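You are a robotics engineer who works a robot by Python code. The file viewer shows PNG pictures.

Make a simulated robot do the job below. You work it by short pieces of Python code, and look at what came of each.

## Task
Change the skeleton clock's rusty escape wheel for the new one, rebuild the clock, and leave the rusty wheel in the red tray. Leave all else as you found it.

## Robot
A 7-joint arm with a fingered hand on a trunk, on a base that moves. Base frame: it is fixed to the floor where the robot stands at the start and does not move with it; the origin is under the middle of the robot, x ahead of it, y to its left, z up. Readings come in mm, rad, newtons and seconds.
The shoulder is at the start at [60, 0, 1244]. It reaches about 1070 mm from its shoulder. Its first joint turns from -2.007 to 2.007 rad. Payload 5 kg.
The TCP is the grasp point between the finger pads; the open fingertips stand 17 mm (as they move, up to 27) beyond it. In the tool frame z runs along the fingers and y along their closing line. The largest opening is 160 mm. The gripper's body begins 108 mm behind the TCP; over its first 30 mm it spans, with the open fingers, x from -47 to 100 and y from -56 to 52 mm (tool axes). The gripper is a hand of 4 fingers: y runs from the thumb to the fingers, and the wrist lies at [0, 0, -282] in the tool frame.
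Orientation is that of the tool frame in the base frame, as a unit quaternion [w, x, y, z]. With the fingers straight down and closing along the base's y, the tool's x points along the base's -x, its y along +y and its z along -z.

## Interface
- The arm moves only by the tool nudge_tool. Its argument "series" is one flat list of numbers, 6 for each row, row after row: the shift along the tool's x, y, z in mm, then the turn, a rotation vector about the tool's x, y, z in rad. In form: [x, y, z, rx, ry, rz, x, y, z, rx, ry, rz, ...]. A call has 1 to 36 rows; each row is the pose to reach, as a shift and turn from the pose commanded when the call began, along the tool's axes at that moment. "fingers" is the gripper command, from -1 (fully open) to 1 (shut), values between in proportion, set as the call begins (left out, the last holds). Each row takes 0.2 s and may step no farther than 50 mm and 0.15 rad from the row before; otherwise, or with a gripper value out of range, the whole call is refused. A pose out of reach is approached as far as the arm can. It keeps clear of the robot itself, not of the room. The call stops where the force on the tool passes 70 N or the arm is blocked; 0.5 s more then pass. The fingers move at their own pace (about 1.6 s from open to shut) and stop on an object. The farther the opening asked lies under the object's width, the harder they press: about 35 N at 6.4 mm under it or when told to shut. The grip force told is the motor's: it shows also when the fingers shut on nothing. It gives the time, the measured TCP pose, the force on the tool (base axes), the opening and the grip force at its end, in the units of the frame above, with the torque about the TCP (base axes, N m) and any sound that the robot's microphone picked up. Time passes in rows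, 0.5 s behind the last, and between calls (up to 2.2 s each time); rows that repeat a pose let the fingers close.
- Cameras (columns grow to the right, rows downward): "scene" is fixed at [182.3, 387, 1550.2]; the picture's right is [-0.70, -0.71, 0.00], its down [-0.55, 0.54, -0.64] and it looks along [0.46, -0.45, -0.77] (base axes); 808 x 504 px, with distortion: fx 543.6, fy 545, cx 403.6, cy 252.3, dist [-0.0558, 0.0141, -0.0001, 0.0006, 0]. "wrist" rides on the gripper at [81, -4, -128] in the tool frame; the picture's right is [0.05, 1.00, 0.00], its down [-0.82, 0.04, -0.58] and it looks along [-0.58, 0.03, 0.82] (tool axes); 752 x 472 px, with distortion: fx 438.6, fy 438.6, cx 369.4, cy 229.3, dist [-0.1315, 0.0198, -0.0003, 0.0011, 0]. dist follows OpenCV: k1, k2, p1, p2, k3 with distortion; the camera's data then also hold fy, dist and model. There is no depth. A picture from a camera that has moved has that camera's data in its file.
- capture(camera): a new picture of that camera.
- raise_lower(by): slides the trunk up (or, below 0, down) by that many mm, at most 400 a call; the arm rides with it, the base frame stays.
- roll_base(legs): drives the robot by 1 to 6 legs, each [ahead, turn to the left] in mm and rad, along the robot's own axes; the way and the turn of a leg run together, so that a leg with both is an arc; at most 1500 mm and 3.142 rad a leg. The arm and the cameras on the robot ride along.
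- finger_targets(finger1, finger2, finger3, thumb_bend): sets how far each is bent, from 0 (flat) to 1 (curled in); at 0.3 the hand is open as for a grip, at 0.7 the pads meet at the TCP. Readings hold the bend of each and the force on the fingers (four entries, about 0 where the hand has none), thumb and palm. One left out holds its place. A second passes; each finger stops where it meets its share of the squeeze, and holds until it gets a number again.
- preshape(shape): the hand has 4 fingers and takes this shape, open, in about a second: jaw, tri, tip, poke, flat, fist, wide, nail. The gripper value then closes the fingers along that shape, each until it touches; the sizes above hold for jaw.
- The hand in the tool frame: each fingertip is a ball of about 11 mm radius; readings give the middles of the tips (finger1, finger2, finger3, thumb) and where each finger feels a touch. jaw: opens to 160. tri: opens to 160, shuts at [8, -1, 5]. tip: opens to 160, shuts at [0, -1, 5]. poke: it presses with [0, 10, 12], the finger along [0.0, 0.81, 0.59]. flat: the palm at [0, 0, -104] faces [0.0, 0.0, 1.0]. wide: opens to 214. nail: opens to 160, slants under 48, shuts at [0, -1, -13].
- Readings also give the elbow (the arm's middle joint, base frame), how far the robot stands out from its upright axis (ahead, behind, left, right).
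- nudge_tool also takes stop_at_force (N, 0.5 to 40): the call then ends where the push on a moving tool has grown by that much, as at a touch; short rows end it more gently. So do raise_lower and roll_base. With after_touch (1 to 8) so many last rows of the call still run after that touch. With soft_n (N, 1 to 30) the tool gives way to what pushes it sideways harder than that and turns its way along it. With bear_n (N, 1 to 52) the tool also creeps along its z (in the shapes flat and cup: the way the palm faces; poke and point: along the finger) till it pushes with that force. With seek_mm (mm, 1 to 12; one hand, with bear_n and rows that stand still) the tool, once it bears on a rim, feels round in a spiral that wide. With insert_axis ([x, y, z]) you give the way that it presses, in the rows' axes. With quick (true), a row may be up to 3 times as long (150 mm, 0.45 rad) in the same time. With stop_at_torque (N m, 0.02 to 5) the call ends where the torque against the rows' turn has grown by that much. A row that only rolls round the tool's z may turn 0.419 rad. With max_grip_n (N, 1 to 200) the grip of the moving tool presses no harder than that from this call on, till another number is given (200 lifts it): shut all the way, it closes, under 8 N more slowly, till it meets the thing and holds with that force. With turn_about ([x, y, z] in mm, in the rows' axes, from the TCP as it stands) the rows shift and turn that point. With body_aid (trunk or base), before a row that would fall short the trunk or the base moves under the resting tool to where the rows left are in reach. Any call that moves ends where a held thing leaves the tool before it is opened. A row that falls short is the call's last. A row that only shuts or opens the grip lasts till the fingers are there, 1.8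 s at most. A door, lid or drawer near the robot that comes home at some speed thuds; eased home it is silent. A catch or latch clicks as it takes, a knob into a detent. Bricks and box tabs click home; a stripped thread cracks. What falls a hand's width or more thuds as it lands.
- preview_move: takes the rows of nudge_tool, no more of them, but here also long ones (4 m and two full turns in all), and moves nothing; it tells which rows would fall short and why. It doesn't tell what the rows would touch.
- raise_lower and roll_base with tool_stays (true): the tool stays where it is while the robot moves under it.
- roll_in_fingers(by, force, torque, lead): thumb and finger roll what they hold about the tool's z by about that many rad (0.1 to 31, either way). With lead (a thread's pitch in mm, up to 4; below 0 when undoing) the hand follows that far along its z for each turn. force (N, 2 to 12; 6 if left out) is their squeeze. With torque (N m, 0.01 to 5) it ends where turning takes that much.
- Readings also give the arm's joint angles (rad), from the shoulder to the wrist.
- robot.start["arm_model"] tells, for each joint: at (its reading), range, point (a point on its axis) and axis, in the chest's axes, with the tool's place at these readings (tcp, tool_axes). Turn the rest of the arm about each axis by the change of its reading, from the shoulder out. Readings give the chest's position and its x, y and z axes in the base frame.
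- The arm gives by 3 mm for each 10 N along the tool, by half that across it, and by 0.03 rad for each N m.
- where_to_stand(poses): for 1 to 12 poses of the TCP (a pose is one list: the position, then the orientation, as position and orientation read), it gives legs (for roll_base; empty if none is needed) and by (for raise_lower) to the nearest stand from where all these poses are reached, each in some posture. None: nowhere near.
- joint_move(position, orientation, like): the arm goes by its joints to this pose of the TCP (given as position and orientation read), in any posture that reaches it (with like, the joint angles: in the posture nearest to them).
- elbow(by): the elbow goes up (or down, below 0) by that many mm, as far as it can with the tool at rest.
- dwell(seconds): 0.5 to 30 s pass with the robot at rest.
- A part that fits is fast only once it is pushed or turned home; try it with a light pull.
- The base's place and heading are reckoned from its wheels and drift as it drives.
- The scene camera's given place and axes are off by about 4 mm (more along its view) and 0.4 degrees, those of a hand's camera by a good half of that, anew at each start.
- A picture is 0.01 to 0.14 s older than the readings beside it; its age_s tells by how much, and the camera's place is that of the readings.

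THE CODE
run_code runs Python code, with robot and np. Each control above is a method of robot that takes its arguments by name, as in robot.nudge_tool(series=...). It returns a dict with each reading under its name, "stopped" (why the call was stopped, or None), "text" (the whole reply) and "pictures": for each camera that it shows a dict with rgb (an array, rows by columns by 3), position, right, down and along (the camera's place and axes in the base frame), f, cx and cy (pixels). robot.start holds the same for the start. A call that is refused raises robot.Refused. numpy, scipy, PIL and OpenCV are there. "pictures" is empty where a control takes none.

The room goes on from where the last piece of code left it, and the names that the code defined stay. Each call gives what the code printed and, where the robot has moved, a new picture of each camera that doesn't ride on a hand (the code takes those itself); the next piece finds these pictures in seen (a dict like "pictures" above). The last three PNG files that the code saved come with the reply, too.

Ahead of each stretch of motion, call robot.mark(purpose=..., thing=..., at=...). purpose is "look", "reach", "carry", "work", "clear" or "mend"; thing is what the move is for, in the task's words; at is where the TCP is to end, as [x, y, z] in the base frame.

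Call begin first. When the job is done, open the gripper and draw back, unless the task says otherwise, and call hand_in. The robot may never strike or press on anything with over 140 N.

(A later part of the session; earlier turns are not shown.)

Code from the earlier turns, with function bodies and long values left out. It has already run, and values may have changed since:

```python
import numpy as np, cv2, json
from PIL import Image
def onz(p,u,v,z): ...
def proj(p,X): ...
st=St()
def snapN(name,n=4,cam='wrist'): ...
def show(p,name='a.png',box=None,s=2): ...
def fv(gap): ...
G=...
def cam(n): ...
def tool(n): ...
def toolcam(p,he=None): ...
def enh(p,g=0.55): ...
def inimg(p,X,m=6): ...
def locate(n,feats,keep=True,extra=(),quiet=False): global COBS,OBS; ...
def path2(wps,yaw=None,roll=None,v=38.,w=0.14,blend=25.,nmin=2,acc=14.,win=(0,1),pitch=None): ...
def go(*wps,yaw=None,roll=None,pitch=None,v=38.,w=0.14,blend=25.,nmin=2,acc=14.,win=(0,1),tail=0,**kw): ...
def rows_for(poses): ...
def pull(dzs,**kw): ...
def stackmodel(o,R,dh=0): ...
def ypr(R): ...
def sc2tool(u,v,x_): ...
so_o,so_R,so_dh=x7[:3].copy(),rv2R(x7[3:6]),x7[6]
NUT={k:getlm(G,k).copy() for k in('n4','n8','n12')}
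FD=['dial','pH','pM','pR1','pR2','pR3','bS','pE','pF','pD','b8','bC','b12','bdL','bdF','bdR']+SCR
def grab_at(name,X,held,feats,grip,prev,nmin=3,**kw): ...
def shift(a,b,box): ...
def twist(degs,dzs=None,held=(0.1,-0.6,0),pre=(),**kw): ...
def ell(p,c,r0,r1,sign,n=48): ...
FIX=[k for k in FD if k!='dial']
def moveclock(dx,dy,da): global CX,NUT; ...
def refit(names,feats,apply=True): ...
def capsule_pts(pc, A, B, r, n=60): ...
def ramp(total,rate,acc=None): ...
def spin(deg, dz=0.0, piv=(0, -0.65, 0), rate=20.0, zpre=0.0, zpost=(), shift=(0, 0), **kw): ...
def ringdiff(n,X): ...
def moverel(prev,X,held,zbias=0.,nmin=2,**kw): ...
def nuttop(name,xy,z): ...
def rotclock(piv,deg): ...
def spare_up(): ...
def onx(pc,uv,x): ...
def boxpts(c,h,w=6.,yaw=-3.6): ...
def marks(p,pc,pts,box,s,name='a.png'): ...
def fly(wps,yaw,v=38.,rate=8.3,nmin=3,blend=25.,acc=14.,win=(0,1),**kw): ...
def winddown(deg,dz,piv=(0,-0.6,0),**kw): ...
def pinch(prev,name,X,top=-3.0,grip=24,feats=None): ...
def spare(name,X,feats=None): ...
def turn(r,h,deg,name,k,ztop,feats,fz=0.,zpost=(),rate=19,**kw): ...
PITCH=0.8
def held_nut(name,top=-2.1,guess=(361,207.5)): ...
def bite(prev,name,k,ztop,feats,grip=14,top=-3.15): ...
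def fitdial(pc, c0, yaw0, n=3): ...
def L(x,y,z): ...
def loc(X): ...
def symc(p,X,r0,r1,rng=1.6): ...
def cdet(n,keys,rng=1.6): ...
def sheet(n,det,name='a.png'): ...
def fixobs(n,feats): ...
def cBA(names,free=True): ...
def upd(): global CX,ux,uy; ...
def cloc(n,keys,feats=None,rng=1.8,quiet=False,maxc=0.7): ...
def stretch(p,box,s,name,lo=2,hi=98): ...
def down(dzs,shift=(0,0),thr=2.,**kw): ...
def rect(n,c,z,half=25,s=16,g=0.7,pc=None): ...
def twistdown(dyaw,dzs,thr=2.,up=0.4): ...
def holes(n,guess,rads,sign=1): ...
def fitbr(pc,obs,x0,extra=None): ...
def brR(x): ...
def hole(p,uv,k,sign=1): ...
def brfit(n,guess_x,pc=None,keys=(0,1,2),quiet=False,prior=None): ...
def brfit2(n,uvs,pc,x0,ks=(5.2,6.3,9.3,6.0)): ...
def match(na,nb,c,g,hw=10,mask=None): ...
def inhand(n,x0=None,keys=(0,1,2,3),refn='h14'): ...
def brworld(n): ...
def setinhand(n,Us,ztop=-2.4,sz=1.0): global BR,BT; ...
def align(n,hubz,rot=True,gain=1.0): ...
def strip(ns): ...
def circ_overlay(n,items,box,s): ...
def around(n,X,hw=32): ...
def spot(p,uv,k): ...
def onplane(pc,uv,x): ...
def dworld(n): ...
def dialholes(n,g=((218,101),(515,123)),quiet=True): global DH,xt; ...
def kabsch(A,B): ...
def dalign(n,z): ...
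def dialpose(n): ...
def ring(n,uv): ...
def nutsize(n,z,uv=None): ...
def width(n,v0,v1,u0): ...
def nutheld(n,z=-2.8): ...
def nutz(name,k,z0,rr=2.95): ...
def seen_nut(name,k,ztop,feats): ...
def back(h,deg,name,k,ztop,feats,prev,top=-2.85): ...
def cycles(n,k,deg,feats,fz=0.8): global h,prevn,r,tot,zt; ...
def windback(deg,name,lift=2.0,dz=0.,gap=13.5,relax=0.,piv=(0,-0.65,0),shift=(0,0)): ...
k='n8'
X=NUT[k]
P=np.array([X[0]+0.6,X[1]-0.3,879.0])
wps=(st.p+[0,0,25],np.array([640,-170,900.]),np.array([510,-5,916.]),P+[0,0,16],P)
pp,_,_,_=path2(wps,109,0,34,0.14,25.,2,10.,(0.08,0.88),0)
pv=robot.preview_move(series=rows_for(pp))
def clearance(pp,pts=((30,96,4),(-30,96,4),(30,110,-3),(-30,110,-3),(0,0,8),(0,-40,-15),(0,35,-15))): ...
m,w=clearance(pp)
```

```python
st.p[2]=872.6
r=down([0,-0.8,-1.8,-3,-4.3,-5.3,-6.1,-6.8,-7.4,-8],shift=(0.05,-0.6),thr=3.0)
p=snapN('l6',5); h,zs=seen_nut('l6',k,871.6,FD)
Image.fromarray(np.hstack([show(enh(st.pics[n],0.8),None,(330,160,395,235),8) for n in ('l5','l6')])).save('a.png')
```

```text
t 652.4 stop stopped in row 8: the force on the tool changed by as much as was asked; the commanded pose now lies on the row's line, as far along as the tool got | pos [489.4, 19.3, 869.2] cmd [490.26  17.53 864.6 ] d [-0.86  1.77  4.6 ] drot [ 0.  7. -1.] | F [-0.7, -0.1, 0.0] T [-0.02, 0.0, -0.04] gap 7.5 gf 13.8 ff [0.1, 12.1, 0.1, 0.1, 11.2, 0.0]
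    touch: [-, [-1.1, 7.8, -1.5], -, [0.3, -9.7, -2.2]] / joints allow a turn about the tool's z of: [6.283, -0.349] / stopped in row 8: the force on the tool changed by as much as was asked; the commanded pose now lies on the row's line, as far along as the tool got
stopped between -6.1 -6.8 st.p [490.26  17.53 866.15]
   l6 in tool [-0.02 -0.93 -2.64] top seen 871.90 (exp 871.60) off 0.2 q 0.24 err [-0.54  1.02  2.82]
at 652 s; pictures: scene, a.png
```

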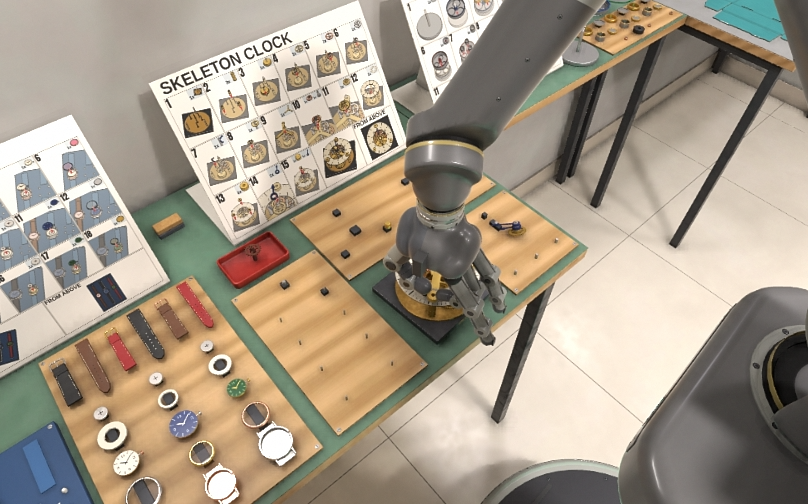

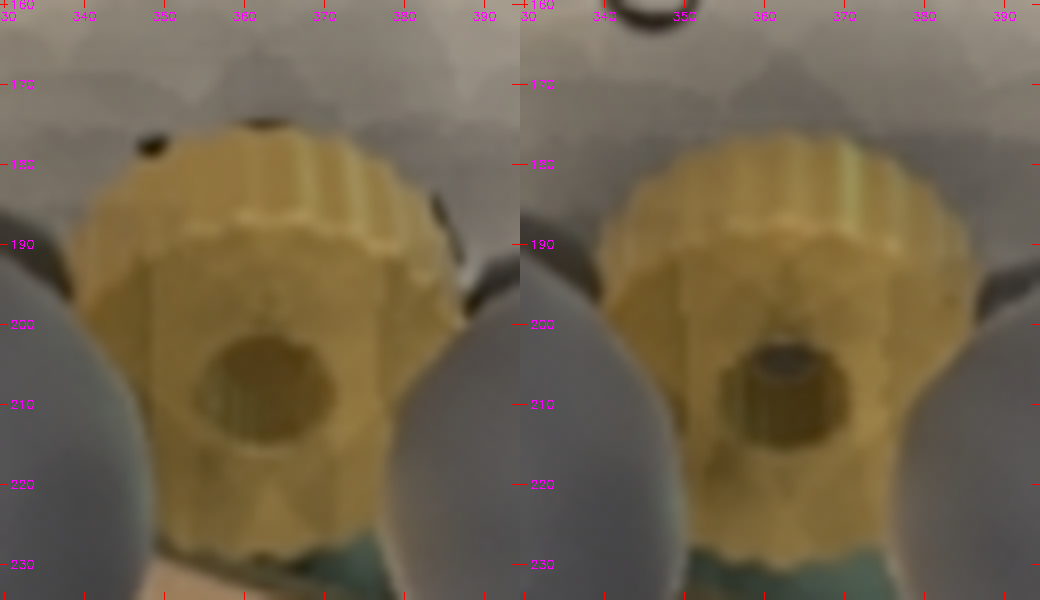

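```python
robot.mark(purpose='work',thing='a dial nut',at=[490.6,18.9,865.3])
st.p[2]=866.7; zt=871.6
r=dict(st.last); r['mean force']=[-0.3,0,0.2]
r,h,zs=turn(r,h,-176,'t',k,zt,FD,fz=1.8,zpost=(0.,)); zt+=PITCH*(-176)/360; prevn='t'; tot=176
ok=r['stopped'] is None and r['grasp_force']>8 and cycles(3,k,-184,FD); print(ok,zt,st.yaw,tot)
Image.fromarray(np.hstack([show(enh(st.pics[n],0.8),None,(330,160,395,235),8) for n in ('b','t')])).save('a.png')
```

```text
t 655.0 stop None | pos [490.9, 19.5, 867.7] cmd [491.94  18.23 865.78] d [-1.04  1.27  1.92] drot [ 4.  7. -7.] | F [-2.2, 5.5, 0.8] T [-0.01, 0.01, 0.0] gap 7.6 gf 14.3 ff [0.0, 11.1, 0.0, 0.0, 11.6, 0.0]
    touch: [-, [-0.8, 7.4, -2.2], -, [-0.1, -8.7, -2.2]] / joints allow a turn about the tool's z of: [4.712, -3.316]
   t in tool [-0.72 -0.93 -2.77] top seen 870.91 (exp 871.21) off 0.0 q 0.76 err [-0.78  1.69  2.66]
t 658.5 stop None | pos [490.2, 18.3, 868.8] cmd [490.62  17.8  865.82] d [-0.42  0.5   2.98] drot [-1.  5. -0.] | F [0.0, 1.8, 0.0] T [0.02, 0.01, -0.01] gap 13.4 gf 0.0 ff [0.0, 0.0, 0.1, 0.0, 0.1, 0.0]
    joints allow a turn about the tool's z of: [6.283, -0.175]
   w in tool [-0.7  -1.04 -2.6 ] top seen 871.61 (exp 871.21) off 0.2 q 0.19 err [-0.63 -0.03  2.8 ]
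   bite d [0.06 0.66 0.  ] t 660.0 gap 7.4 gf 13.4 F [-0.38, -0.48, 1.04] touch [None, [1.6, 8.1, -0.9], None, [-3.5, -8.9, -1.7]] None
   b in tool [-0.38 -0.49 -2.01] top seen 871.61 (exp 871.21) off 0.2 q 0.23 err [-0.34 -0.15  3.38]
t 662.7 stop None | pos [491.1, 19.2, 869.6] cmd [491.19  19.51 865.49] d [-0.09 -0.31  4.11] drot [ 7.  7. -7.] | F [-0.5, -1.8, 0.0] T [0.01, 0.02, 0.02] gap 7.1 gf 13.8 ff [0.0, 11.4, 0.0, 0.0, 12.5, 0.1]
    touch: [-, [1.1, 7.4, -1.3], -, [-1.4, -9.3, -2.8]] / joints allow a turn about the tool's z of: [4.712, -3.316]
   t in tool [-1.59 -2.59 -1.82] top seen 869.90 (exp 870.80) off 0.6 q 0.25 err [1.19 1.85 3.5 ]
t 665.4 stop None | pos [488.5, 19.6, 866.7] cmd [489.31  17.49 864.45] d [-0.81  2.11  2.25] drot [ 5.  4. -2.] | F [-0.9, 0.6, 0.6] T [-0.04, -0.04, -0.02] gap 14.0 gf 0.0 ff [0.1, 0.0, 0.1, 0.1, 0.0, 0.0]
    joints allow a turn about the tool's z of: [6.283, -0.175]
   w in tool [ 0.38 -1.93 -4.03] top seen 871.10 (exp 870.80) off 0.2 q 0.21 err [-0.61  0.86  2.34]
   bite d [1.09 0.21 1.02] t 666.4 gap 7.7 gf 14.8 F [-0.36, 0.27, 0.75] touch [None, [2.4, 8.3, -1.6], None, [-3.2, -9.6, -2.1]] None
   b in tool [-0.23 -0.9  -3.13] top seen 871.30 (exp 870.80) off 0.2 q 0.20 err [-0.5   0.58  2.21]
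t 669.2 stop None | pos [490.7, 21.5, 867.2] cmd [491.79  18.91 865.04] d [-1.09  2.59  2.16] drot [  2.   6. -10.] | F [-4.1, 2.3, 1.2] T [-0.03, 0.02, 0.01] gap 7.4 gf 14.1 ff [0.1, 11.5, 0.0, 0.0, 13.4, 0.1]
    touch: [-, [0.3, 8.7, -1.8], -, [-1.8, -8.8, -1.1]] / joints allow a turn about the tool's z of: [4.712, -3.316]
   t in tool [-1.25 -0.58 -2.56] top seen 870.19 (exp 870.39) off -0.2 q 0.76 err [-1.13  1.35  2.79]
t 672.7 stop None | pos [491.0, 20.0, 867.5] cmd [490.59  17.94 864.93] d [0.41 2.06 2.57] drot [-1.  3. -2.] | F [0.4, -0.2, 0.6] T [0.01, 0.0, 0.01] gap 13.1 gf 0.1 ff [0.0, 0.0, 0.0, 0.0, 0.0, 0.1]
    joints allow a turn about the tool's z of: [6.283, -0.175]
   w in tool [-0.44  0.06 -3.04] top seen 870.79 (exp 870.39) off 0.2 q 0.21 err [0.26 0.57 2.42]
   bite d [-0.63  0.07  0.  ] t 674.2 gap 6.8 gf 13.6 F [-0.48, -0.82, 0.47] touch [None, [2.4, 8.3, -2.2], None, [-3.0, -9.6, -1.1]] None
   b in tool [-0.03 -0.37 -2.83] top seen 870.79 (exp 870.39) off 0.2 q 0.22 err [0.32 0.67 2.63]
t 677.1 stop None | pos [491.1, 20.5, 867.2] cmd [490.55  18.27 864.41] d [0.55 2.23 2.79] drot [ 3.  8. -7.] | F [1.1, 2.5, -0.4] T [0.03, -0.04, 0.0] gap 6.5 gf 13.9 ff [0.2, 13.4, 0.1, 0.1, 11.0, 0.0]
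    touch: [-, [1.7, 8.8, -1.8], -, [-3.1, -8.2, -0.9]] / joints allow a turn about the tool's z of: [4.712, -3.316]
   t in tool [-0.81 -0.15 -2.62] top seen 869.78 (exp 869.98) off -0.2 q 0.76 err [-0.13  1.42  2.95]
True 869.9822222222223 -67 728
at 677 s; pictures: scene, a.png
```

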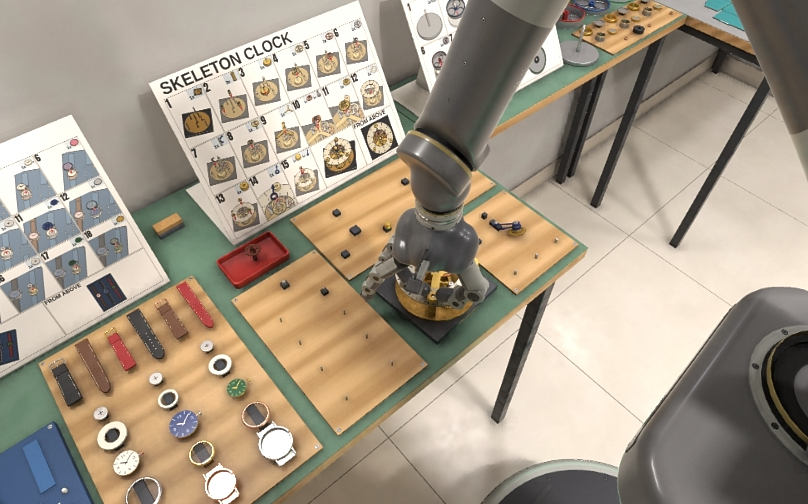

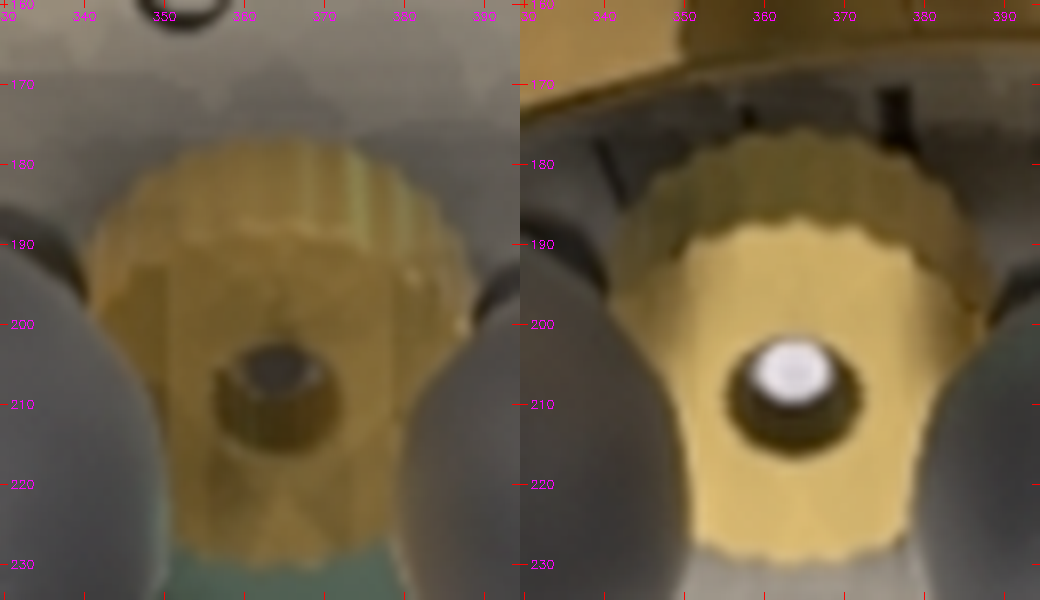

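```python
zt+=0.1
ok=cycles(4,k,-184,FD); print(ok,zt,st.yaw,tot)
Image.fromarray(np.hstack([show(enh(st.pics[n],0.8),None,(330,160,395,235),8) for n in ('b','t')])).save('a.png')
```

```text
t 680.2 stop None | pos [490.0, 18.7, 865.8] cmd [490.01  17.67 864.22] d [-0.01  1.03  1.58] drot [3. 5. 6.] | F [0.2, -0.3, 1.1] T [0.0, -0.01, 0.0] gap 14.1 gf 0.1 ff [0.0, 0.1, 0.0, 0.1, 0.1, 0.0]
    joints allow a turn about the tool's z of: [6.283, -0.175]
   w in tool [-0.02 -1.29 -3.43] top seen 870.38 (exp 870.08) off 0.2 q 0.22 err [-0.55  0.61  2.44]
   bite d [0.48 0.26 0.  ] t 681.7 gap 9.0 gf 13.7 F [0.36, 0.32, -0.03] touch [None, [0.6, 8.1, -2.0], None, [-4.8, -8.6, -2.7]] None
   b in tool [-0.93 -0.65 -3.21] top seen 870.38 (exp 870.08) off 0.2 q 0.24 err [-0.05 -0.17  2.65]
t 684.5 stop None | pos [491.5, 19.8, 865.5] cmd [490.92  20.21 863.54] d [ 0.58 -0.41  1.96] drot [-0.  7. -7.] | F [-1.3, -0.8, 0.8] T [0.05, 0.03, 0.06] gap 8.3 gf 14.0 ff [0.1, 11.1, 0.0, 0.1, 11.9, 0.0]
    touch: [-, [0.4, 6.8, -2.3], -, [-2.4, -9.3, -2.4]] / joints allow a turn about the tool's z of: [4.712, -3.316]
   t in tool [-1.37 -1.19 -3.12] top seen 869.47 (exp 869.67) off 0.0 q 0.77 err [0.22 0.39 3.01]
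t 687.6 stop None | pos [489.9, 19.2, 867.1] cmd [489.7   18.73 863.93] d [0.2  0.47 3.17] drot [2. 3. 1.] | F [-0.3, -0.2, 0.2] T [-0.02, -0.03, 0.02] gap 12.9 gf 0.0 ff [0.1, 0.0, 0.0, 0.1, 0.0, 0.0]
    joints allow a turn about the tool's z of: [6.283, -0.175]
   w in tool [ 0.67 -0.29 -3.02] top seen 869.97 (exp 869.67) off 0.2 q 0.22 err [0.34 0.62 2.72]
   bite d [ 0.02 -0.59  0.  ] t 689.1 gap 8.2 gf 14.4 F [1.7, 1.95, 0.95] touch [None, [2.3, 7.7, -2.6], None, [-2.9, -9.1, -1.8]] None
   b in tool [ 0.57 -0.68 -2.59] top seen 869.97 (exp 869.67) off 0.2 q 0.22 err [0.02 0.95 3.16]
t 691.9 stop None | pos [490.3, 18.6, 865.2] cmd [491.65  17.91 863.57] d [-1.35  0.69  1.63] drot [  4.   9. -10.] | F [-1.7, 2.5, 0.4] T [-0.03, 0.01, -0.01] gap 7.5 gf 13.7 ff [0.1, 11.0, 0.0, 0.1, 12.9, 0.0]
    touch: [-, [1.5, 7.7, -1.9], -, [-1.8, -8.9, -2.9]] / joints allow a turn about the tool's z of: [4.712, -3.316]
   t in tool [-0.35 -0.65 -2.6 ] top seen 868.86 (exp 869.26) off 0.0 q 0.75 err [-0.6   1.56  3.09]
t 695.0 stop None | pos [491.4, 18.2, 864.9] cmd [490.44  17.44 863.38] d [0.96 0.76 1.52] drot [-1.  6.  3.] | F [-0.5, 0.7, -0.2] T [0.02, 0.01, 0.01] gap 14.0 gf 0.0 ff [0.0, 0.1, 0.0, 0.0, 0.2, 0.1]
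    joints allow a turn about the tool's z of: [6.283, -0.175]
   w in tool [-1.05 -0.11 -3.05] top seen 869.66 (exp 869.26) off 0.2 q 0.24 err [0.54 0.44 2.83]
   bite d [-0.73  0.57  0.  ] t 696.5 gap 7.5 gf 13.8 F [0.56, -1.53, -0.01] touch [None, [2.0, 8.5, -1.5], None, [-3.8, -9.8, -0.7]] None
   b in tool [-0.74 -0.83 -2.97] top seen 869.66 (exp 869.26) off 0.4 q 0.22 err [ 0.49 -0.18  2.91]
t 699.3 stop None | pos [491.8, 20.6, 865.8] cmd [490.65  19.88 862.71] d [1.15 0.72 3.09] drot [  6.   8. -14.] | F [-0.3, -0.1, 3.0] T [-0.02, 0.03, 0.02] gap 7.2 gf 13.9 ff [0.0, 12.6, 0.0, 0.1, 13.1, 0.0]
    touch: [-, [0.0, 7.3, -1.6], -, [-2.0, -8.2, -0.3]] / joints allow a turn about the tool's z of: [4.712, -3.316]
   t in tool [-1.82 -2.06 -2.86] top seen 868.06 (exp 868.86) off 0.6 q 0.48 err [1.15 1.49 3.29]
t 702.4 stop None | pos [489.6, 19.7, 865.8] cmd [489.14  18.02 863.16] d [0.46 1.68 2.64] drot [-3.  7. -2.] | F [0.3, 0.3, 0.0] T [-0.01, 0.01, 0.04] gap 12.4 gf 0.0 ff [0.0, 0.1, 0.0, 0.1, 0.0, 0.0]
    joints allow a turn about the tool's z of: [6.283, -0.175]
   w in tool [-0.29 -1.38 -2.8 ] top seen 869.26 (exp 868.86) off 0.0 q 0.21 err [ 0.37 -0.04  2.91]
   bite d [0.45 0.49 0.  ] t 703.9 gap 7.7 gf 14.2 F [1.06, 0.28, 1.02] touch [None, [2.7, 8.6, -1.9], None, [-3.1, -9.9, -1.2]] None
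   b in tool [-0.35 -1.06 -2.66] top seen 869.26 (exp 868.86) off 0.2 q 0.24 err [ 0.22 -0.43  3.05]
t 706.7 stop None | pos [492.0, 19.9, 865.9] cmd [491.34  20.08 862.82] d [ 0.66 -0.18  3.08] drot [  4.   7. -14.] | F [-2.5, -2.6, -1.2] T [-0.04, 0.01, 0.01] gap 7.0 gf 13.8 ff [0.0, 10.6, 0.0, 0.0, 13.5, 0.1]
    touch: [-, [1.9, 7.1, -1.9], -, [-2.4, -10.1, -1.2]] / joints allow a turn about the tool's z of: [4.712, -3.316]
   t in tool [-1.29 -2.13 -2.39] top seen 867.85 (exp 868.45) off 0.6 q 0.67 err [0.74 0.81 3.23]
True 868.4466666666667 -67 1464
at 707 s; pictures: scene, a.png
```

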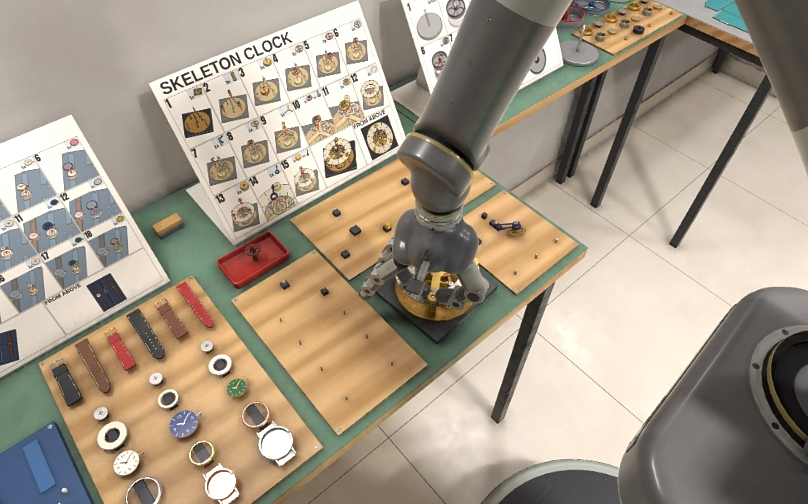

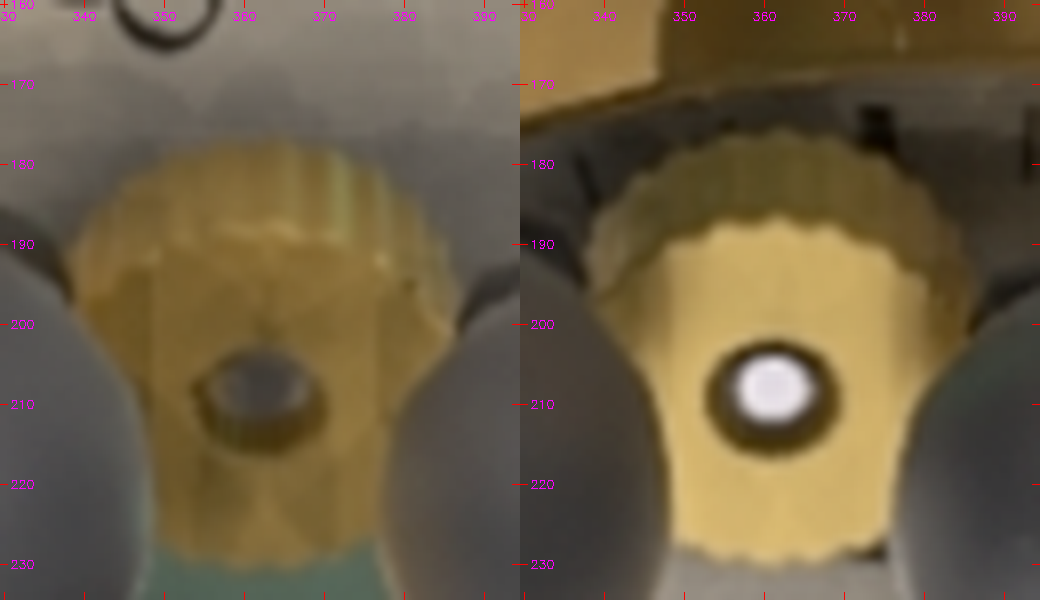

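```python
zt=868.65
r=back(h,184,'w',k,zt,FD,'t')
r,h=bite('w','b',k,zt,FD,top=-3.15)
y0=st.yaw; F=np.array(r.get('mean force',r['force']),float)
r=spin(-184,dz=-0.3,piv=(h[0],h[1],0),rate=10,zpre=(F[2]-1.5)*0.33,shift=F[:2]*0.12,stop_at_torque=0.1)
tot+=y0-st.yaw; print('turned',st.yaw-y0,tot,st.yaw,r['stopped'],r['wrist_torque'],r.get('touch'))
```

```text
t 710.0 stop None | pos [488.9, 19.5, 864.5] cmd [489.45  18.25 862.39] d [-0.55  1.25  2.11] drot [-1. 10. -2.] | F [0.3, 0.4, -0.1] T [-0.03, 0.0, -0.03] gap 13.8 gf 0.1 ff [0.1, 0.1, 0.0, 0.0, 0.0, 0.0]
    joints allow a turn about the tool's z of: [6.283, -0.175]
   w in tool [-0.01 -2.03 -3.88] top seen 868.85 (exp 868.65) off 0.2 q 0.23 err [-0.67 -0.31  2.4 ]
   bite d [1.02 0.53 0.71] t 711.0 gap 8.0 gf 13.6 F [-0.52, -0.69, 1.32] touch [None, [1.8, 7.4, -1.1], None, [-3.3, -9.3, -1.9]] None
   b in tool [-0.25 -0.69 -2.65] top seen 869.05 (exp 868.65) off 0.2 q 0.24 err [-0.37 -0.44  2.9 ]
t 714.6 stop stopped in row 15: the torque grew by the amount asked; the commanded pose is now the measured one | pos [490.9, 20.4, 865.1] cmd [490.87  19.98 862.83] d [0.03 0.42 2.27] drot [ 1.  4. -0.] | F [-0.3, 0.4, 0.4] T [-0.01, 0.02, 0.0] gap 6.5 gf 14.2 ff [0.1, 11.5, 0.1, 0.0, 11.8, 0.0]
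    touch: [-, [-3.4, 8.0, -0.6], -, [3.4, -8.6, -1.7]] / joints allow a turn about the tool's z of: [5.585, -2.443] / stopped in row 15: the torque grew by the amount asked; the commanded pose is now the measured one
turned -132.2876791341671 1596.287679134167 -15.287679134167092 stopped in row 15: the torque grew by the amount asked; the commanded pose is now the measured one [-0.01, 0.02, 0.0] [None, [-3.4, 8.0, -0.6], None, [3.4, -8.6, -1.7]]
at 715 s; pictures: scene
```

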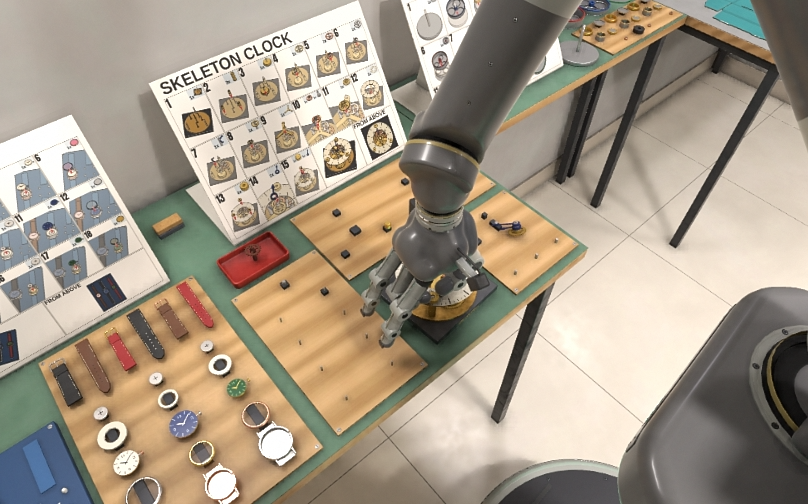

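```python
st.p=np.array([490.9,20.0,864.6])
r=spin(-14,piv=(0,-0.6,0),rate=6,zpre=-0.5)
r=pull([0.9,1.8,2.3,2.3]); snapN('l9',4); seen_nut('l9',k,868.45,FD)
Image.fromarray(np.hstack([show(enh(st.pics[n],0.8),None,(330,160,395,235),7) for n in ('j9','k9','l9')])).save('a.png')
```

```text
t 715.6 stop None | pos [491.3, 20.3, 865.4] cmd [491.04  19.94 864.1 ] d [0.26 0.36 1.3 ] drot [3. 3. 8.] | F [0.0, -1.0, -0.3] T [-0.03, 0.05, 0.17] gap 6.4 gf 14.1 ff [0.0, 13.2, 0.1, 0.0, 14.0, 0.0]
    touch: [-, [-0.9, 7.8, -1.3], -, [0.8, -9.8, -2.0]] / joints allow a turn about the tool's z of: [5.411, -2.793]
t 716.5 stop None | pos [491.3, 20.3, 865.5] cmd [491.04  19.94 866.4 ] d [ 0.26  0.36 -0.9 ] drot [3. 3. 8.] | F [-0.4, -0.3, -1.9] T [0.0, -0.02, 0.12] gap 6.3 gf 13.9 ff [0.0, 12.0, 0.0, 0.0, 12.3, 0.0]
    touch: [-, [-0.4, 7.5, -1.5], -, [1.9, -9.9, -1.5]] / joints allow a turn about the tool's z of: [5.411, -2.793]
   l9 in tool [-0.11 -1.31 -2.05] top seen 867.95 (exp 868.45) off 0.2 q 0.33 err [ 0.11  0.14 -0.  ]
at 717 s; pictures: scene, a.png
```

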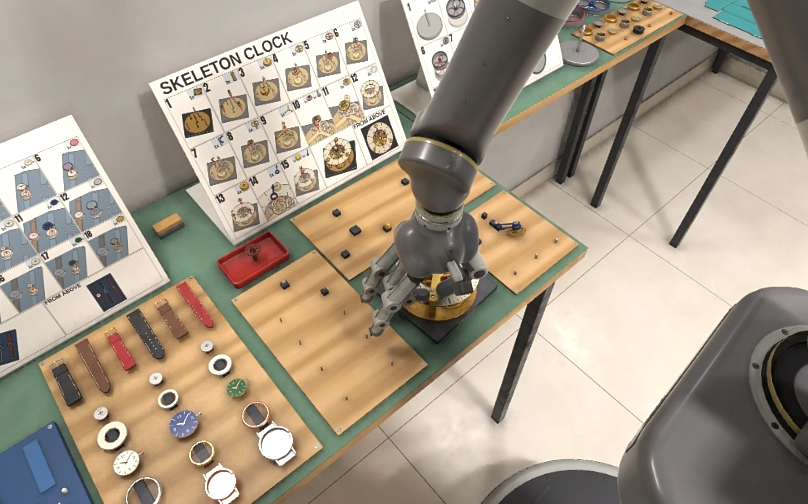

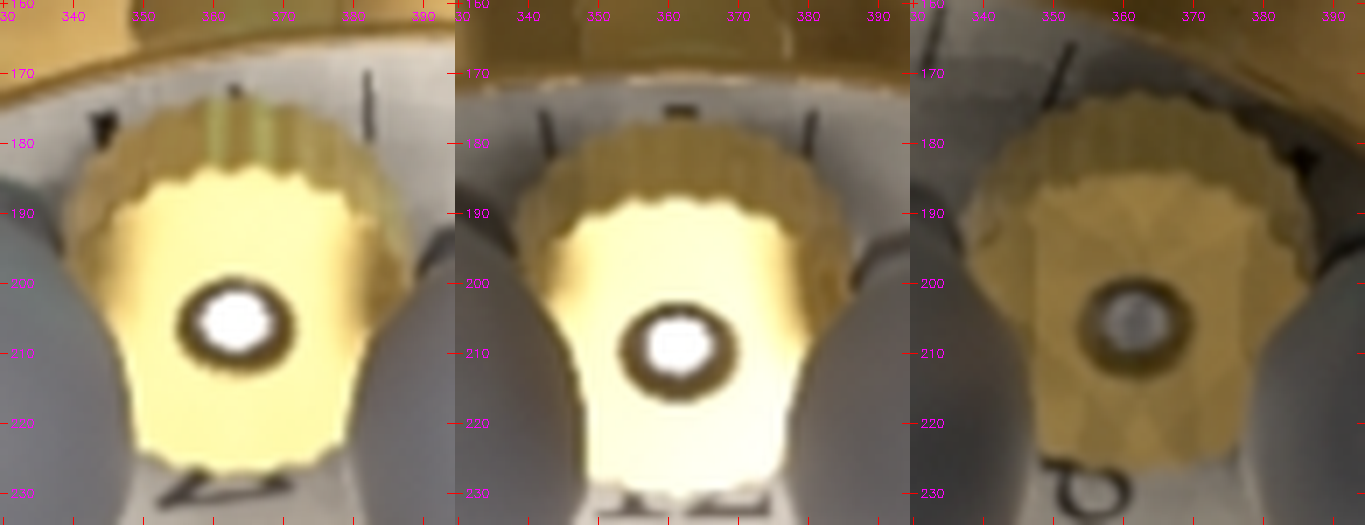

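```python
robot.mark(purpose='clear',thing='a dial nut',at=[491.,19.,900.])
r=pull([-0.8,0,6,18,30,38],fingers=fv(14.5))
snapN('l10',5); locate('l10',FD,keep=False); show(enh(st.pics['l10'],0.8),'b.png',None,1.6)
print(so_o,so_R)
for n in ['k1','m1','m2','m3','m4','m5','m6','r1','r2','r3','r4','r5','r6','r7','r8','r9','q1','q2','q3']:
    rd=st.pics[n]['read']; print(n,rd['t'],st.pics[n]['cmd'][0],np.round(ypr(st.pics[n]['cmd'][1]),1),rd.get('shape'),rd.get('finger_gap'),rd.get('grasp_force'),rd.get('touch'))
ims=[enh(st.pics[n],0.8)['rgb'][60:330,180:560] for n in ('m1','m2','m3','m4','m5','m6','r1','r4','r5','r6','r7','r8','r9','q1','q2','q3')]
Image.fromarray(np.vstack([np.hstack(ims[i:i+4]) for i in range(0,16,4)])).save('a.png')
```

```text
t 718.8 stop None | pos [491.2, 20.7, 906.1] cmd [491.04  19.94 904.4 ] d [0.16 0.76 1.7 ] drot [3. 3. 4.] | F [-0.5, -0.3, -0.7] T [-0.02, 0.0, -0.01] gap 14.1 gf 0.1 ff [0.0, 0.1, 0.0, 0.0, 0.0, 0.0]
    joints allow a turn about the tool's z of: [5.411, -2.618]
l10 tool [490.55  20.81 906.38] -cmd [-0.48  0.86  1.98] rot [0.11 1.88 4.01] sd [0.06 0.07 0.12] | used {'t1': 0.4, 't2': 0.3, 't6': 0.3, 't7': 0.4, 't11': 0.4, 'pE': 1.0, 'pF': 0.8, 'sRFL': 0.9, 'sRBL': 0.5, 'b8': 0.4, 'bC': 0.3, 'b12': 0.3, 'bdL': 0.1, 'bdF': 0.1, 'bdR': 0.7, 'dial_i': 0.3, 'dial_o': 0.3} bad []
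[ 506.78 -226.02  807.31] [[ 0.79 -0.5   0.36]
 [ 0.54  0.84 -0.03]
 [-0.28  0.22  0.93]]
k1 555.7 [ 747.5 -171.5  835. ] [-180.    0.    0.] nail 15.5 0.1 None
m1 31.8 [529.31 -33.95 912.  ] [174.7   1.5   0. ] tip 25.8 0.0 None
m2 33.0 [528.63 -33.4  885.62] [174.7   1.5   0. ] tip 25.8 0.1 None
m3 34.7 [528.33 -32.7  885.92] [174.7   1.5   0. ] tip 10.3 11.7 [None, [0.3, 6.4, 6.6], None, [0.2, -6.9, 5.9]]
m4 37.0 [528.33 -32.7  902.92] [174.7   1.5   0. ] tip 10.4 12.3 [None, [0.4, 5.8, 5.7], None, [0.8, -7.1, 7.2]]
m5 38.8 [528.63 -33.7  927.92] [174.7   1.5   0. ] tip 0.0 7.0 None
m6 38.8 [528.1 -33.4 919.1] [174.7   1.5   0. ] tip 0.0 7.0 None
r1 41.1 [531.67 -61.55 899.21] [138.4  -7.9 -32.7] tip 18.1 0.0 None
r2 42.2 [531.62 -60.49 880.02] [136.5  -6.3 -32.7] tip 15.4 0.1 None
r3 45.2 [532.72 -60.99 873.02] [136.5  -6.3 -32.7] tip 16.0 0.0 None
r4 52.4 [532.39 -60.8  875.19] [136.5  -4.1 -32.7] tip 0.7 3.6 [None, [-2.9, 11.1, 17.9], None, [3.1, -15.2, 17.6]]
r5 60.3 [534.33 -59.9  893.  ] [132.2  -6.5   0. ] nail 24.6 0.0 None
r6 62.2 [532.86 -60.25 864.64] [140.9 -15.    0. ] nail 17.0 0.0 None
r7 63.6 [532.56 -60.25 860.64] [140.9 -15.    0. ] nail 17.1 0.1 None
r8 65.7 [533.19 -60.75 860.49] [140.9 -13.8   0. ] nail 5.9 4.7 [None, [0.6, 7.3, -3.5], None, [-0.6, -8.5, -0.4]]
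r9 67.3 [532.59 -61.47 866.49] [140.9 -13.8   0. ] nail 5.8 5.2 [None, [2.2, 5.8, -1.7], None, [-1.2, -7.7, -1.8]]
q1 71.7 [ 508.   -225.    831.48] [141.    9.5  37. ] nail 5.3 5.0 [None, [3.1, 4.9, -2.3], None, [-1.6, -8.3, -1.6]]
q2 73.7 [ 508.   -225.    822.04] [141.    9.5  37. ] nail 5.3 5.0 [None, [3.5, 5.3, -1.8], None, [-0.9, -7.9, -1.9]]
q3 77.2 [ 498.38 -212.97  841.09] [141.    9.5  37. ] nail 25.5 0.1 None
at 719 s; pictures: scene, b.png, a.png
```

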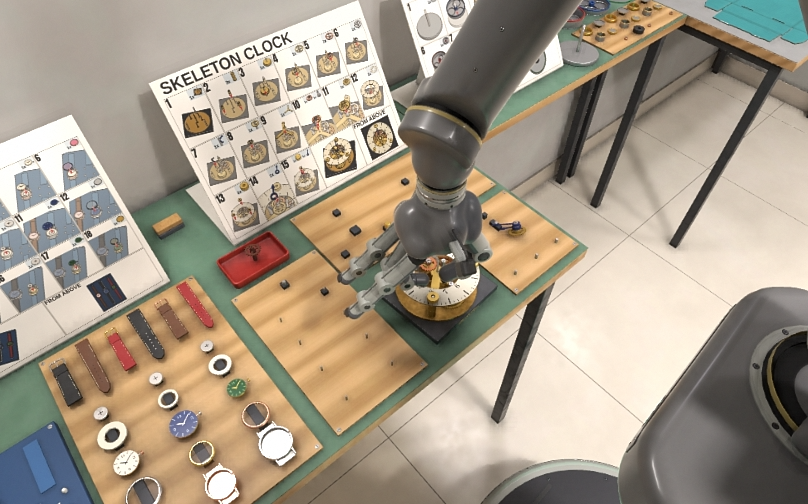

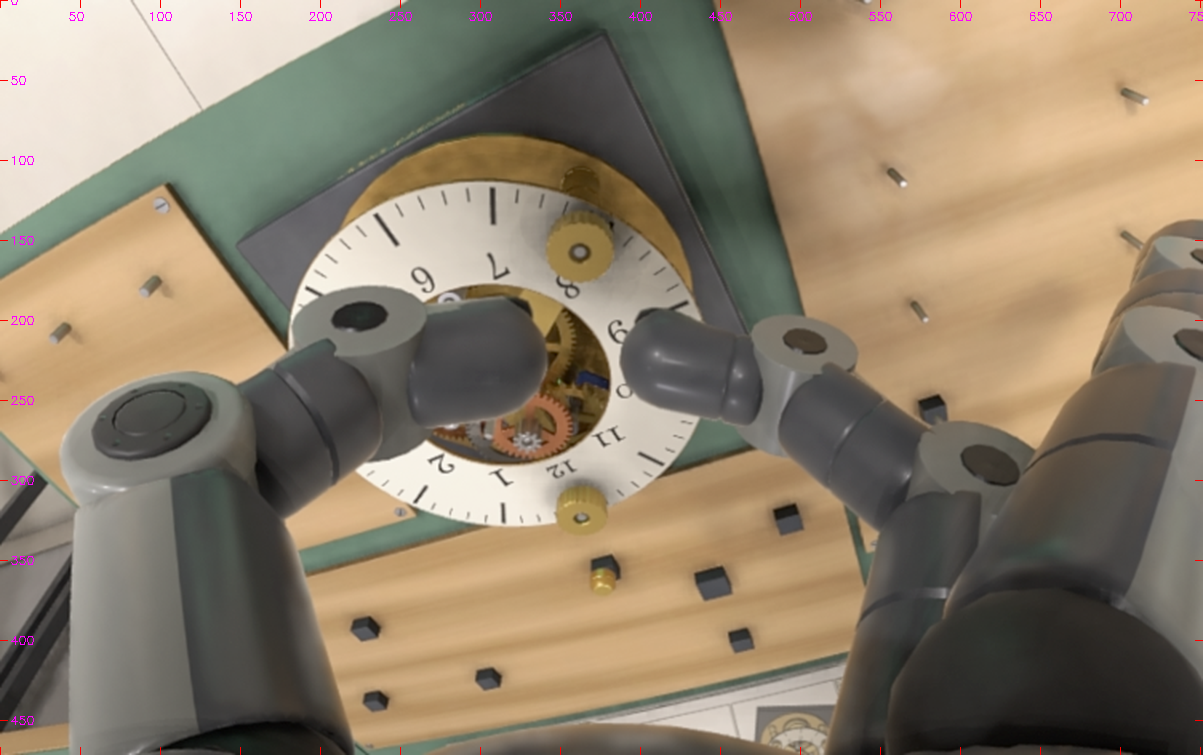

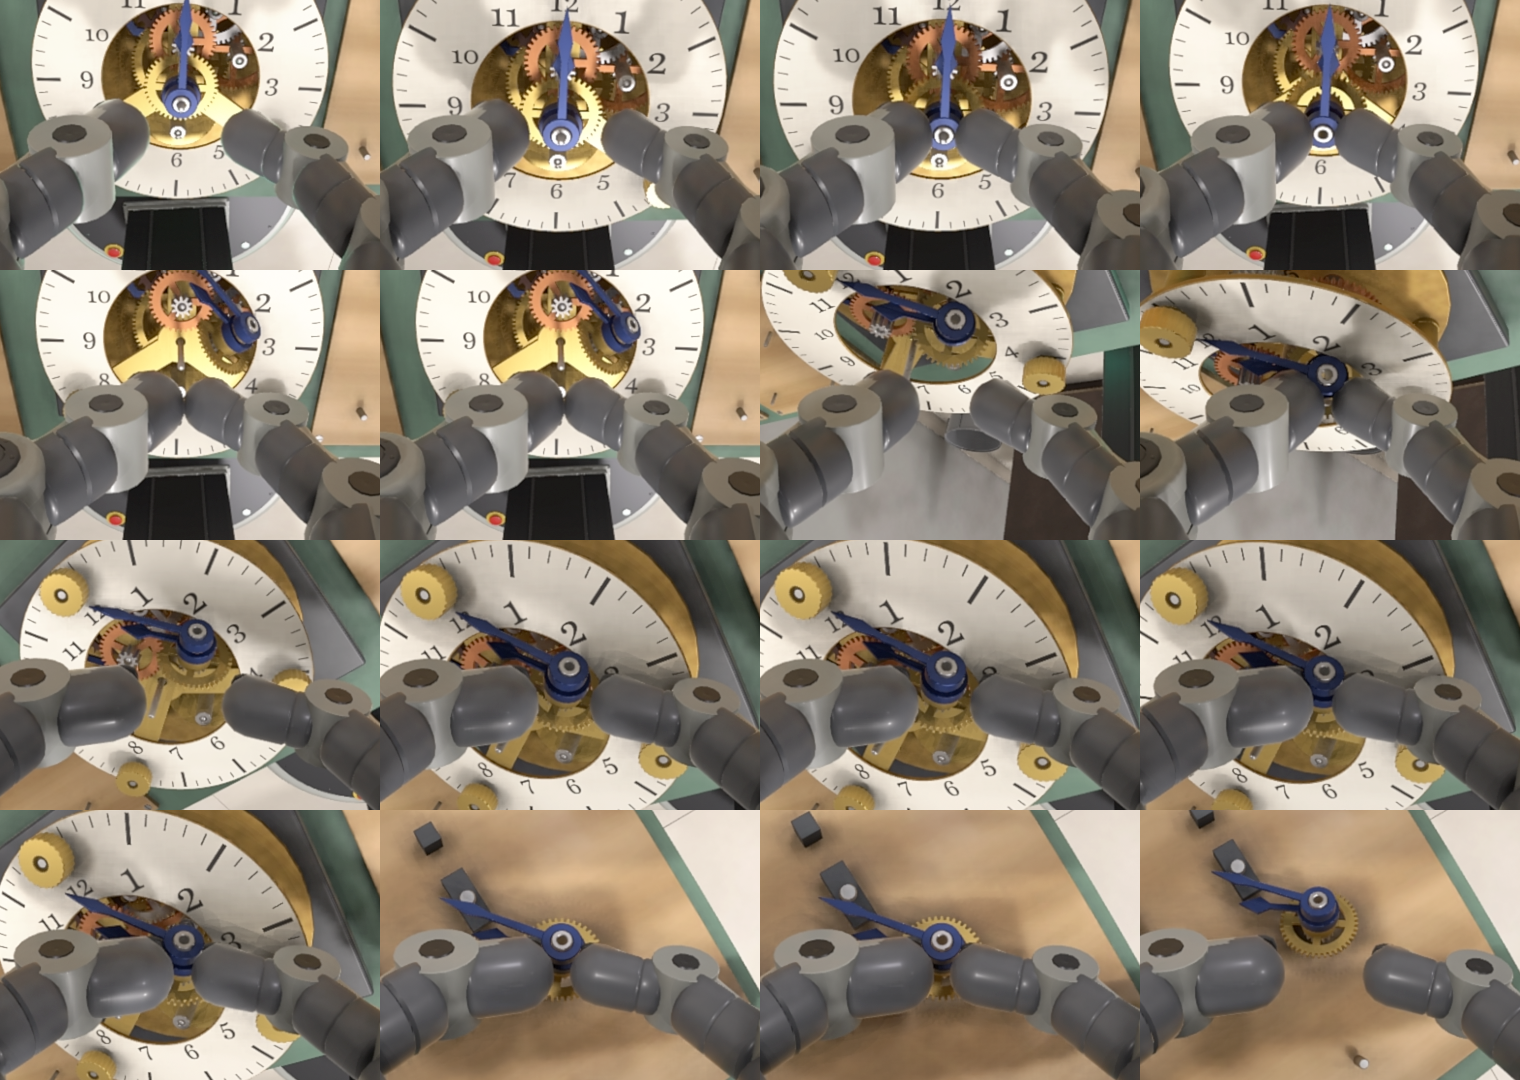

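```python
def overlay(n,curves,hw=55,s=4.5,ctr=None,g=0.8,pc=None):
    pc=cam(n) if pc is None else pc; u=proj(pc,ctr); box=(int(u[0]-hw),int(u[1]-hw),int(u[0]+hw),int(u[1]+hw)); I=show(enh(st.pics[n],g),None,box,s)
    for C in curves:
        for a,b in ((np.atleast_2d(proj(pc,C))+.5-np.array(box[:2]))*s).astype(int): cv2.circle(I,(int(a),int(b)),1,(0,255,0),-1)
    return I
ctr=so_o+so_R@np.array([12,0,14.])
cands=[n for n in st.pics if 'T'+n in G and st.pics[n]['read']['t']>80 and inimg(cam(n),so_o,25) and np.linalg.norm(cam(n)['position']-so_o)<260]
print([(n,int(np.linalg.norm(cam(n)['position']-so_o)),np.round(proj(cam(n),so_o))) for n in cands])
use=[n for n in ('j4','f4','i10','f11','e6','j5') if n in G or 'T'+n in G]
Is=[overlay(n,stackmodel(so_o,so_R,np.radians(13.8)),ctr=ctr) for n in use]
Image.fromarray(np.vstack([np.hstack(Is[:3]),np.hstack(Is[3:6])])).save('a.png')
```

```text
[('n4a', 249, array([671.,  94.])), ('n4b', 253, array([663.,  92.])), ('n4c', 249, array([672.,  97.])), ('n4d', 248, array([672.,  97.])), ('n4e', 248, array([672.,  97.])), ('n4f', 249, array([671.,  96.])), ('n4g', 249, array([670.,  96.])), ('n4h', 250, array([669.,  95.])), ('n4i', 250, array([668.,  95.])), ('n4m', 254, array([ 55., 139.])), ('n4n', 254, array([ 55., 140.]))]
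at 719 s; pictures: a.png
```

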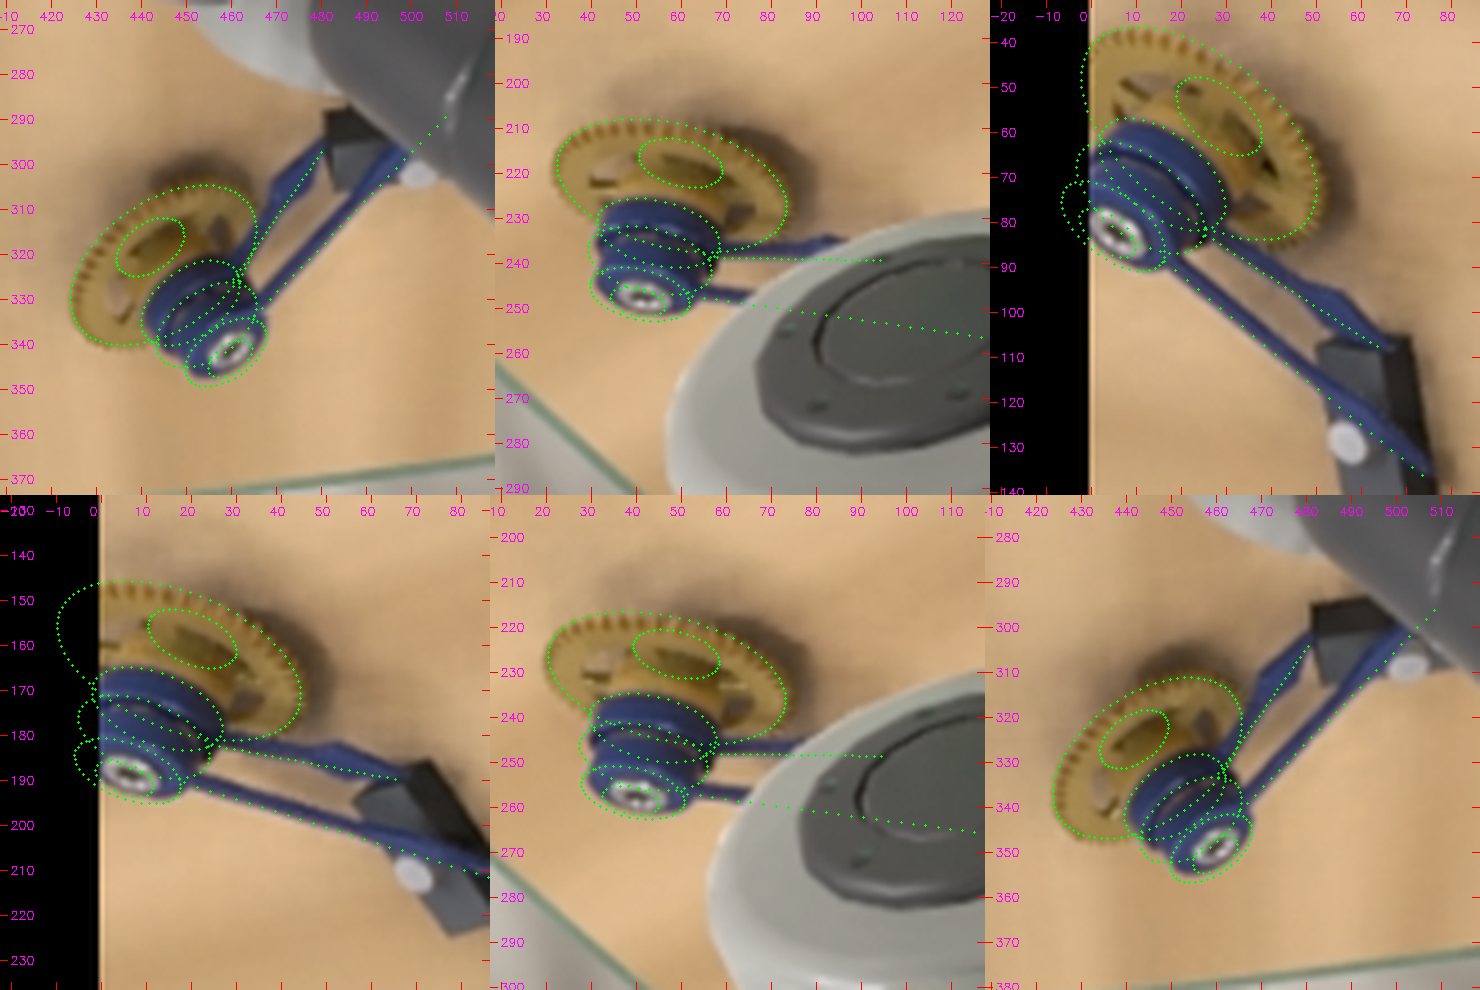

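```python
print(list(st.pics.keys()))
print(so_o,so_R)
print(FD,FIX)
ims=[]
ctr=so_o+so_R@np.array([8,0,14.])
for n in ['j4','f4','i10','f11','e6','j5']:
    ims.append(overlay(n,[],hw=50,s=4.5,ctr=ctr))
Image.fromarray(np.vstack([np.hstack(ims[:3]),np.hstack(ims[3:])])).save('a.png')
show(st.pics['l10'],'b.png',None,1.5)
p=snapN('sc_a',2,'scene'); show(p,'c.png',None,1.5);
```

```text
['w0', 's0', 'card', 'c1', 's1', 'c2', 's2', 'c2b', 'c2c', 'c3', 'c4', 'c5', 'c6', 'c7', 'k1', 'k2', 'k3', 'k4', 'm1', 'm2', 'm3', 'm4', 'm5', 's3', 'm6', 's4', 'r1', 'r2', 'r3', 'r4', 'r5', 's5', 'r6', 's6', 'r7', 'r8', 'r9', 'q1', 's7', 'q2', 'q3', 'n4a', 'n4b', 'n4chk', 'sc', 'n4c', 'n4d', 'n4e', 'n4f', 'n4g', 'n4h', 'n4i', 's8', 'n4j', 'n4k', 'n4l', 'n4m', 'n4n', 'n4o', 'n4p', 'n4p8', 'n4q', 's9', 'n4r', 'n4s', 'n4t', 'n4u', 's10', 'n4v', 'n4w', 'n4x', 'n4y', 's11', 'n4z', 'n4A', 'n4B', 'n4C', 'n4D', 'n4E', 'n4F', 'n4G', 'n4H', 'n4I', 'pk1', 'pk2', 'pk3', 'm12a', 'm12b', 'm12c', 'b1', 't1', 'w', 'b', 't', 'pk4', 'pk5', 'pk6', 'pk7', 'pk8', 'pk9', 'd1', 'd2', 'd3', 'd4', 'd5', 'd6', 'd7', 'd8', 'g1', 's12', 'g2', 'g3', 'g4', 'g5', 'g6', 'g7', 'g8', 'e1', 'e2', 'sc_e', 'e3', 'e4', 'e5', 'e6', 'sc_e6', 'e7', 'sc_e7', 'e8', 'e9', 'f1', 'f2', 'f3', 'f4', 'f5', 'f6', 'f7', 'f8', 'f9', 'f10', 'f11', 'h1', 'h2', 'h3', 'h4', 'h5', 'sc_h5', 'h6', 'h7', 'h8', 'h9', 'h10', 'h11', 'h12', 'h13', 'h14', 'h15', 'h16', 'h17', 'h18', 'h19', 'h20', 'h21', 'i1', 'i2', 'i3', 'i4', 'i5', 'i6', 'i6b', 'i7', 'i8', 'sc_i8', 'i9', 'i10', 'j1', 'j2', 'j3', 'j4', 'j5', 'j6', 'j7', 'j8', 'j9', 'j10', 'k5', 'k9', 'k10', 'l1', 'l2', 'l3', 'l4', 'l5', 'l6', 'l9', 'l10']
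[ 506.78 -226.02  807.31] [[ 0.79 -0.5   0.36]
 [ 0.54  0.84 -0.03]
 [-0.28  0.22  0.93]]
['dial', 'pH', 'pM', 'pR1', 'pR2', 'pR3', 'bS', 'pE', 'pF', 'pD', 'b8', 'bC', 'b12', 'bdL', 'bdF', 'bdR', 'sRFR', 'sRFL', 'sRBR', 'sRBL', 'sBFR', 'sBBL', 'sBBR', 'sBFL', 'sLBR', 'sLFR', 'sLFL'] ['pH', 'pM', 'pR1', 'pR2', 'pR3', 'bS', 'pE', 'pF', 'pD', 'b8', 'bC', 'b12', 'bdL', 'bdF', 'bdR', 'sRFR', 'sRFL', 'sRBR', 'sRBL', 'sBFR', 'sBBL', 'sBBR', 'sBFL', 'sLBR', 'sLFR', 'sLFL']
at 719 s; pictures: a.png, b.png, c.png
```

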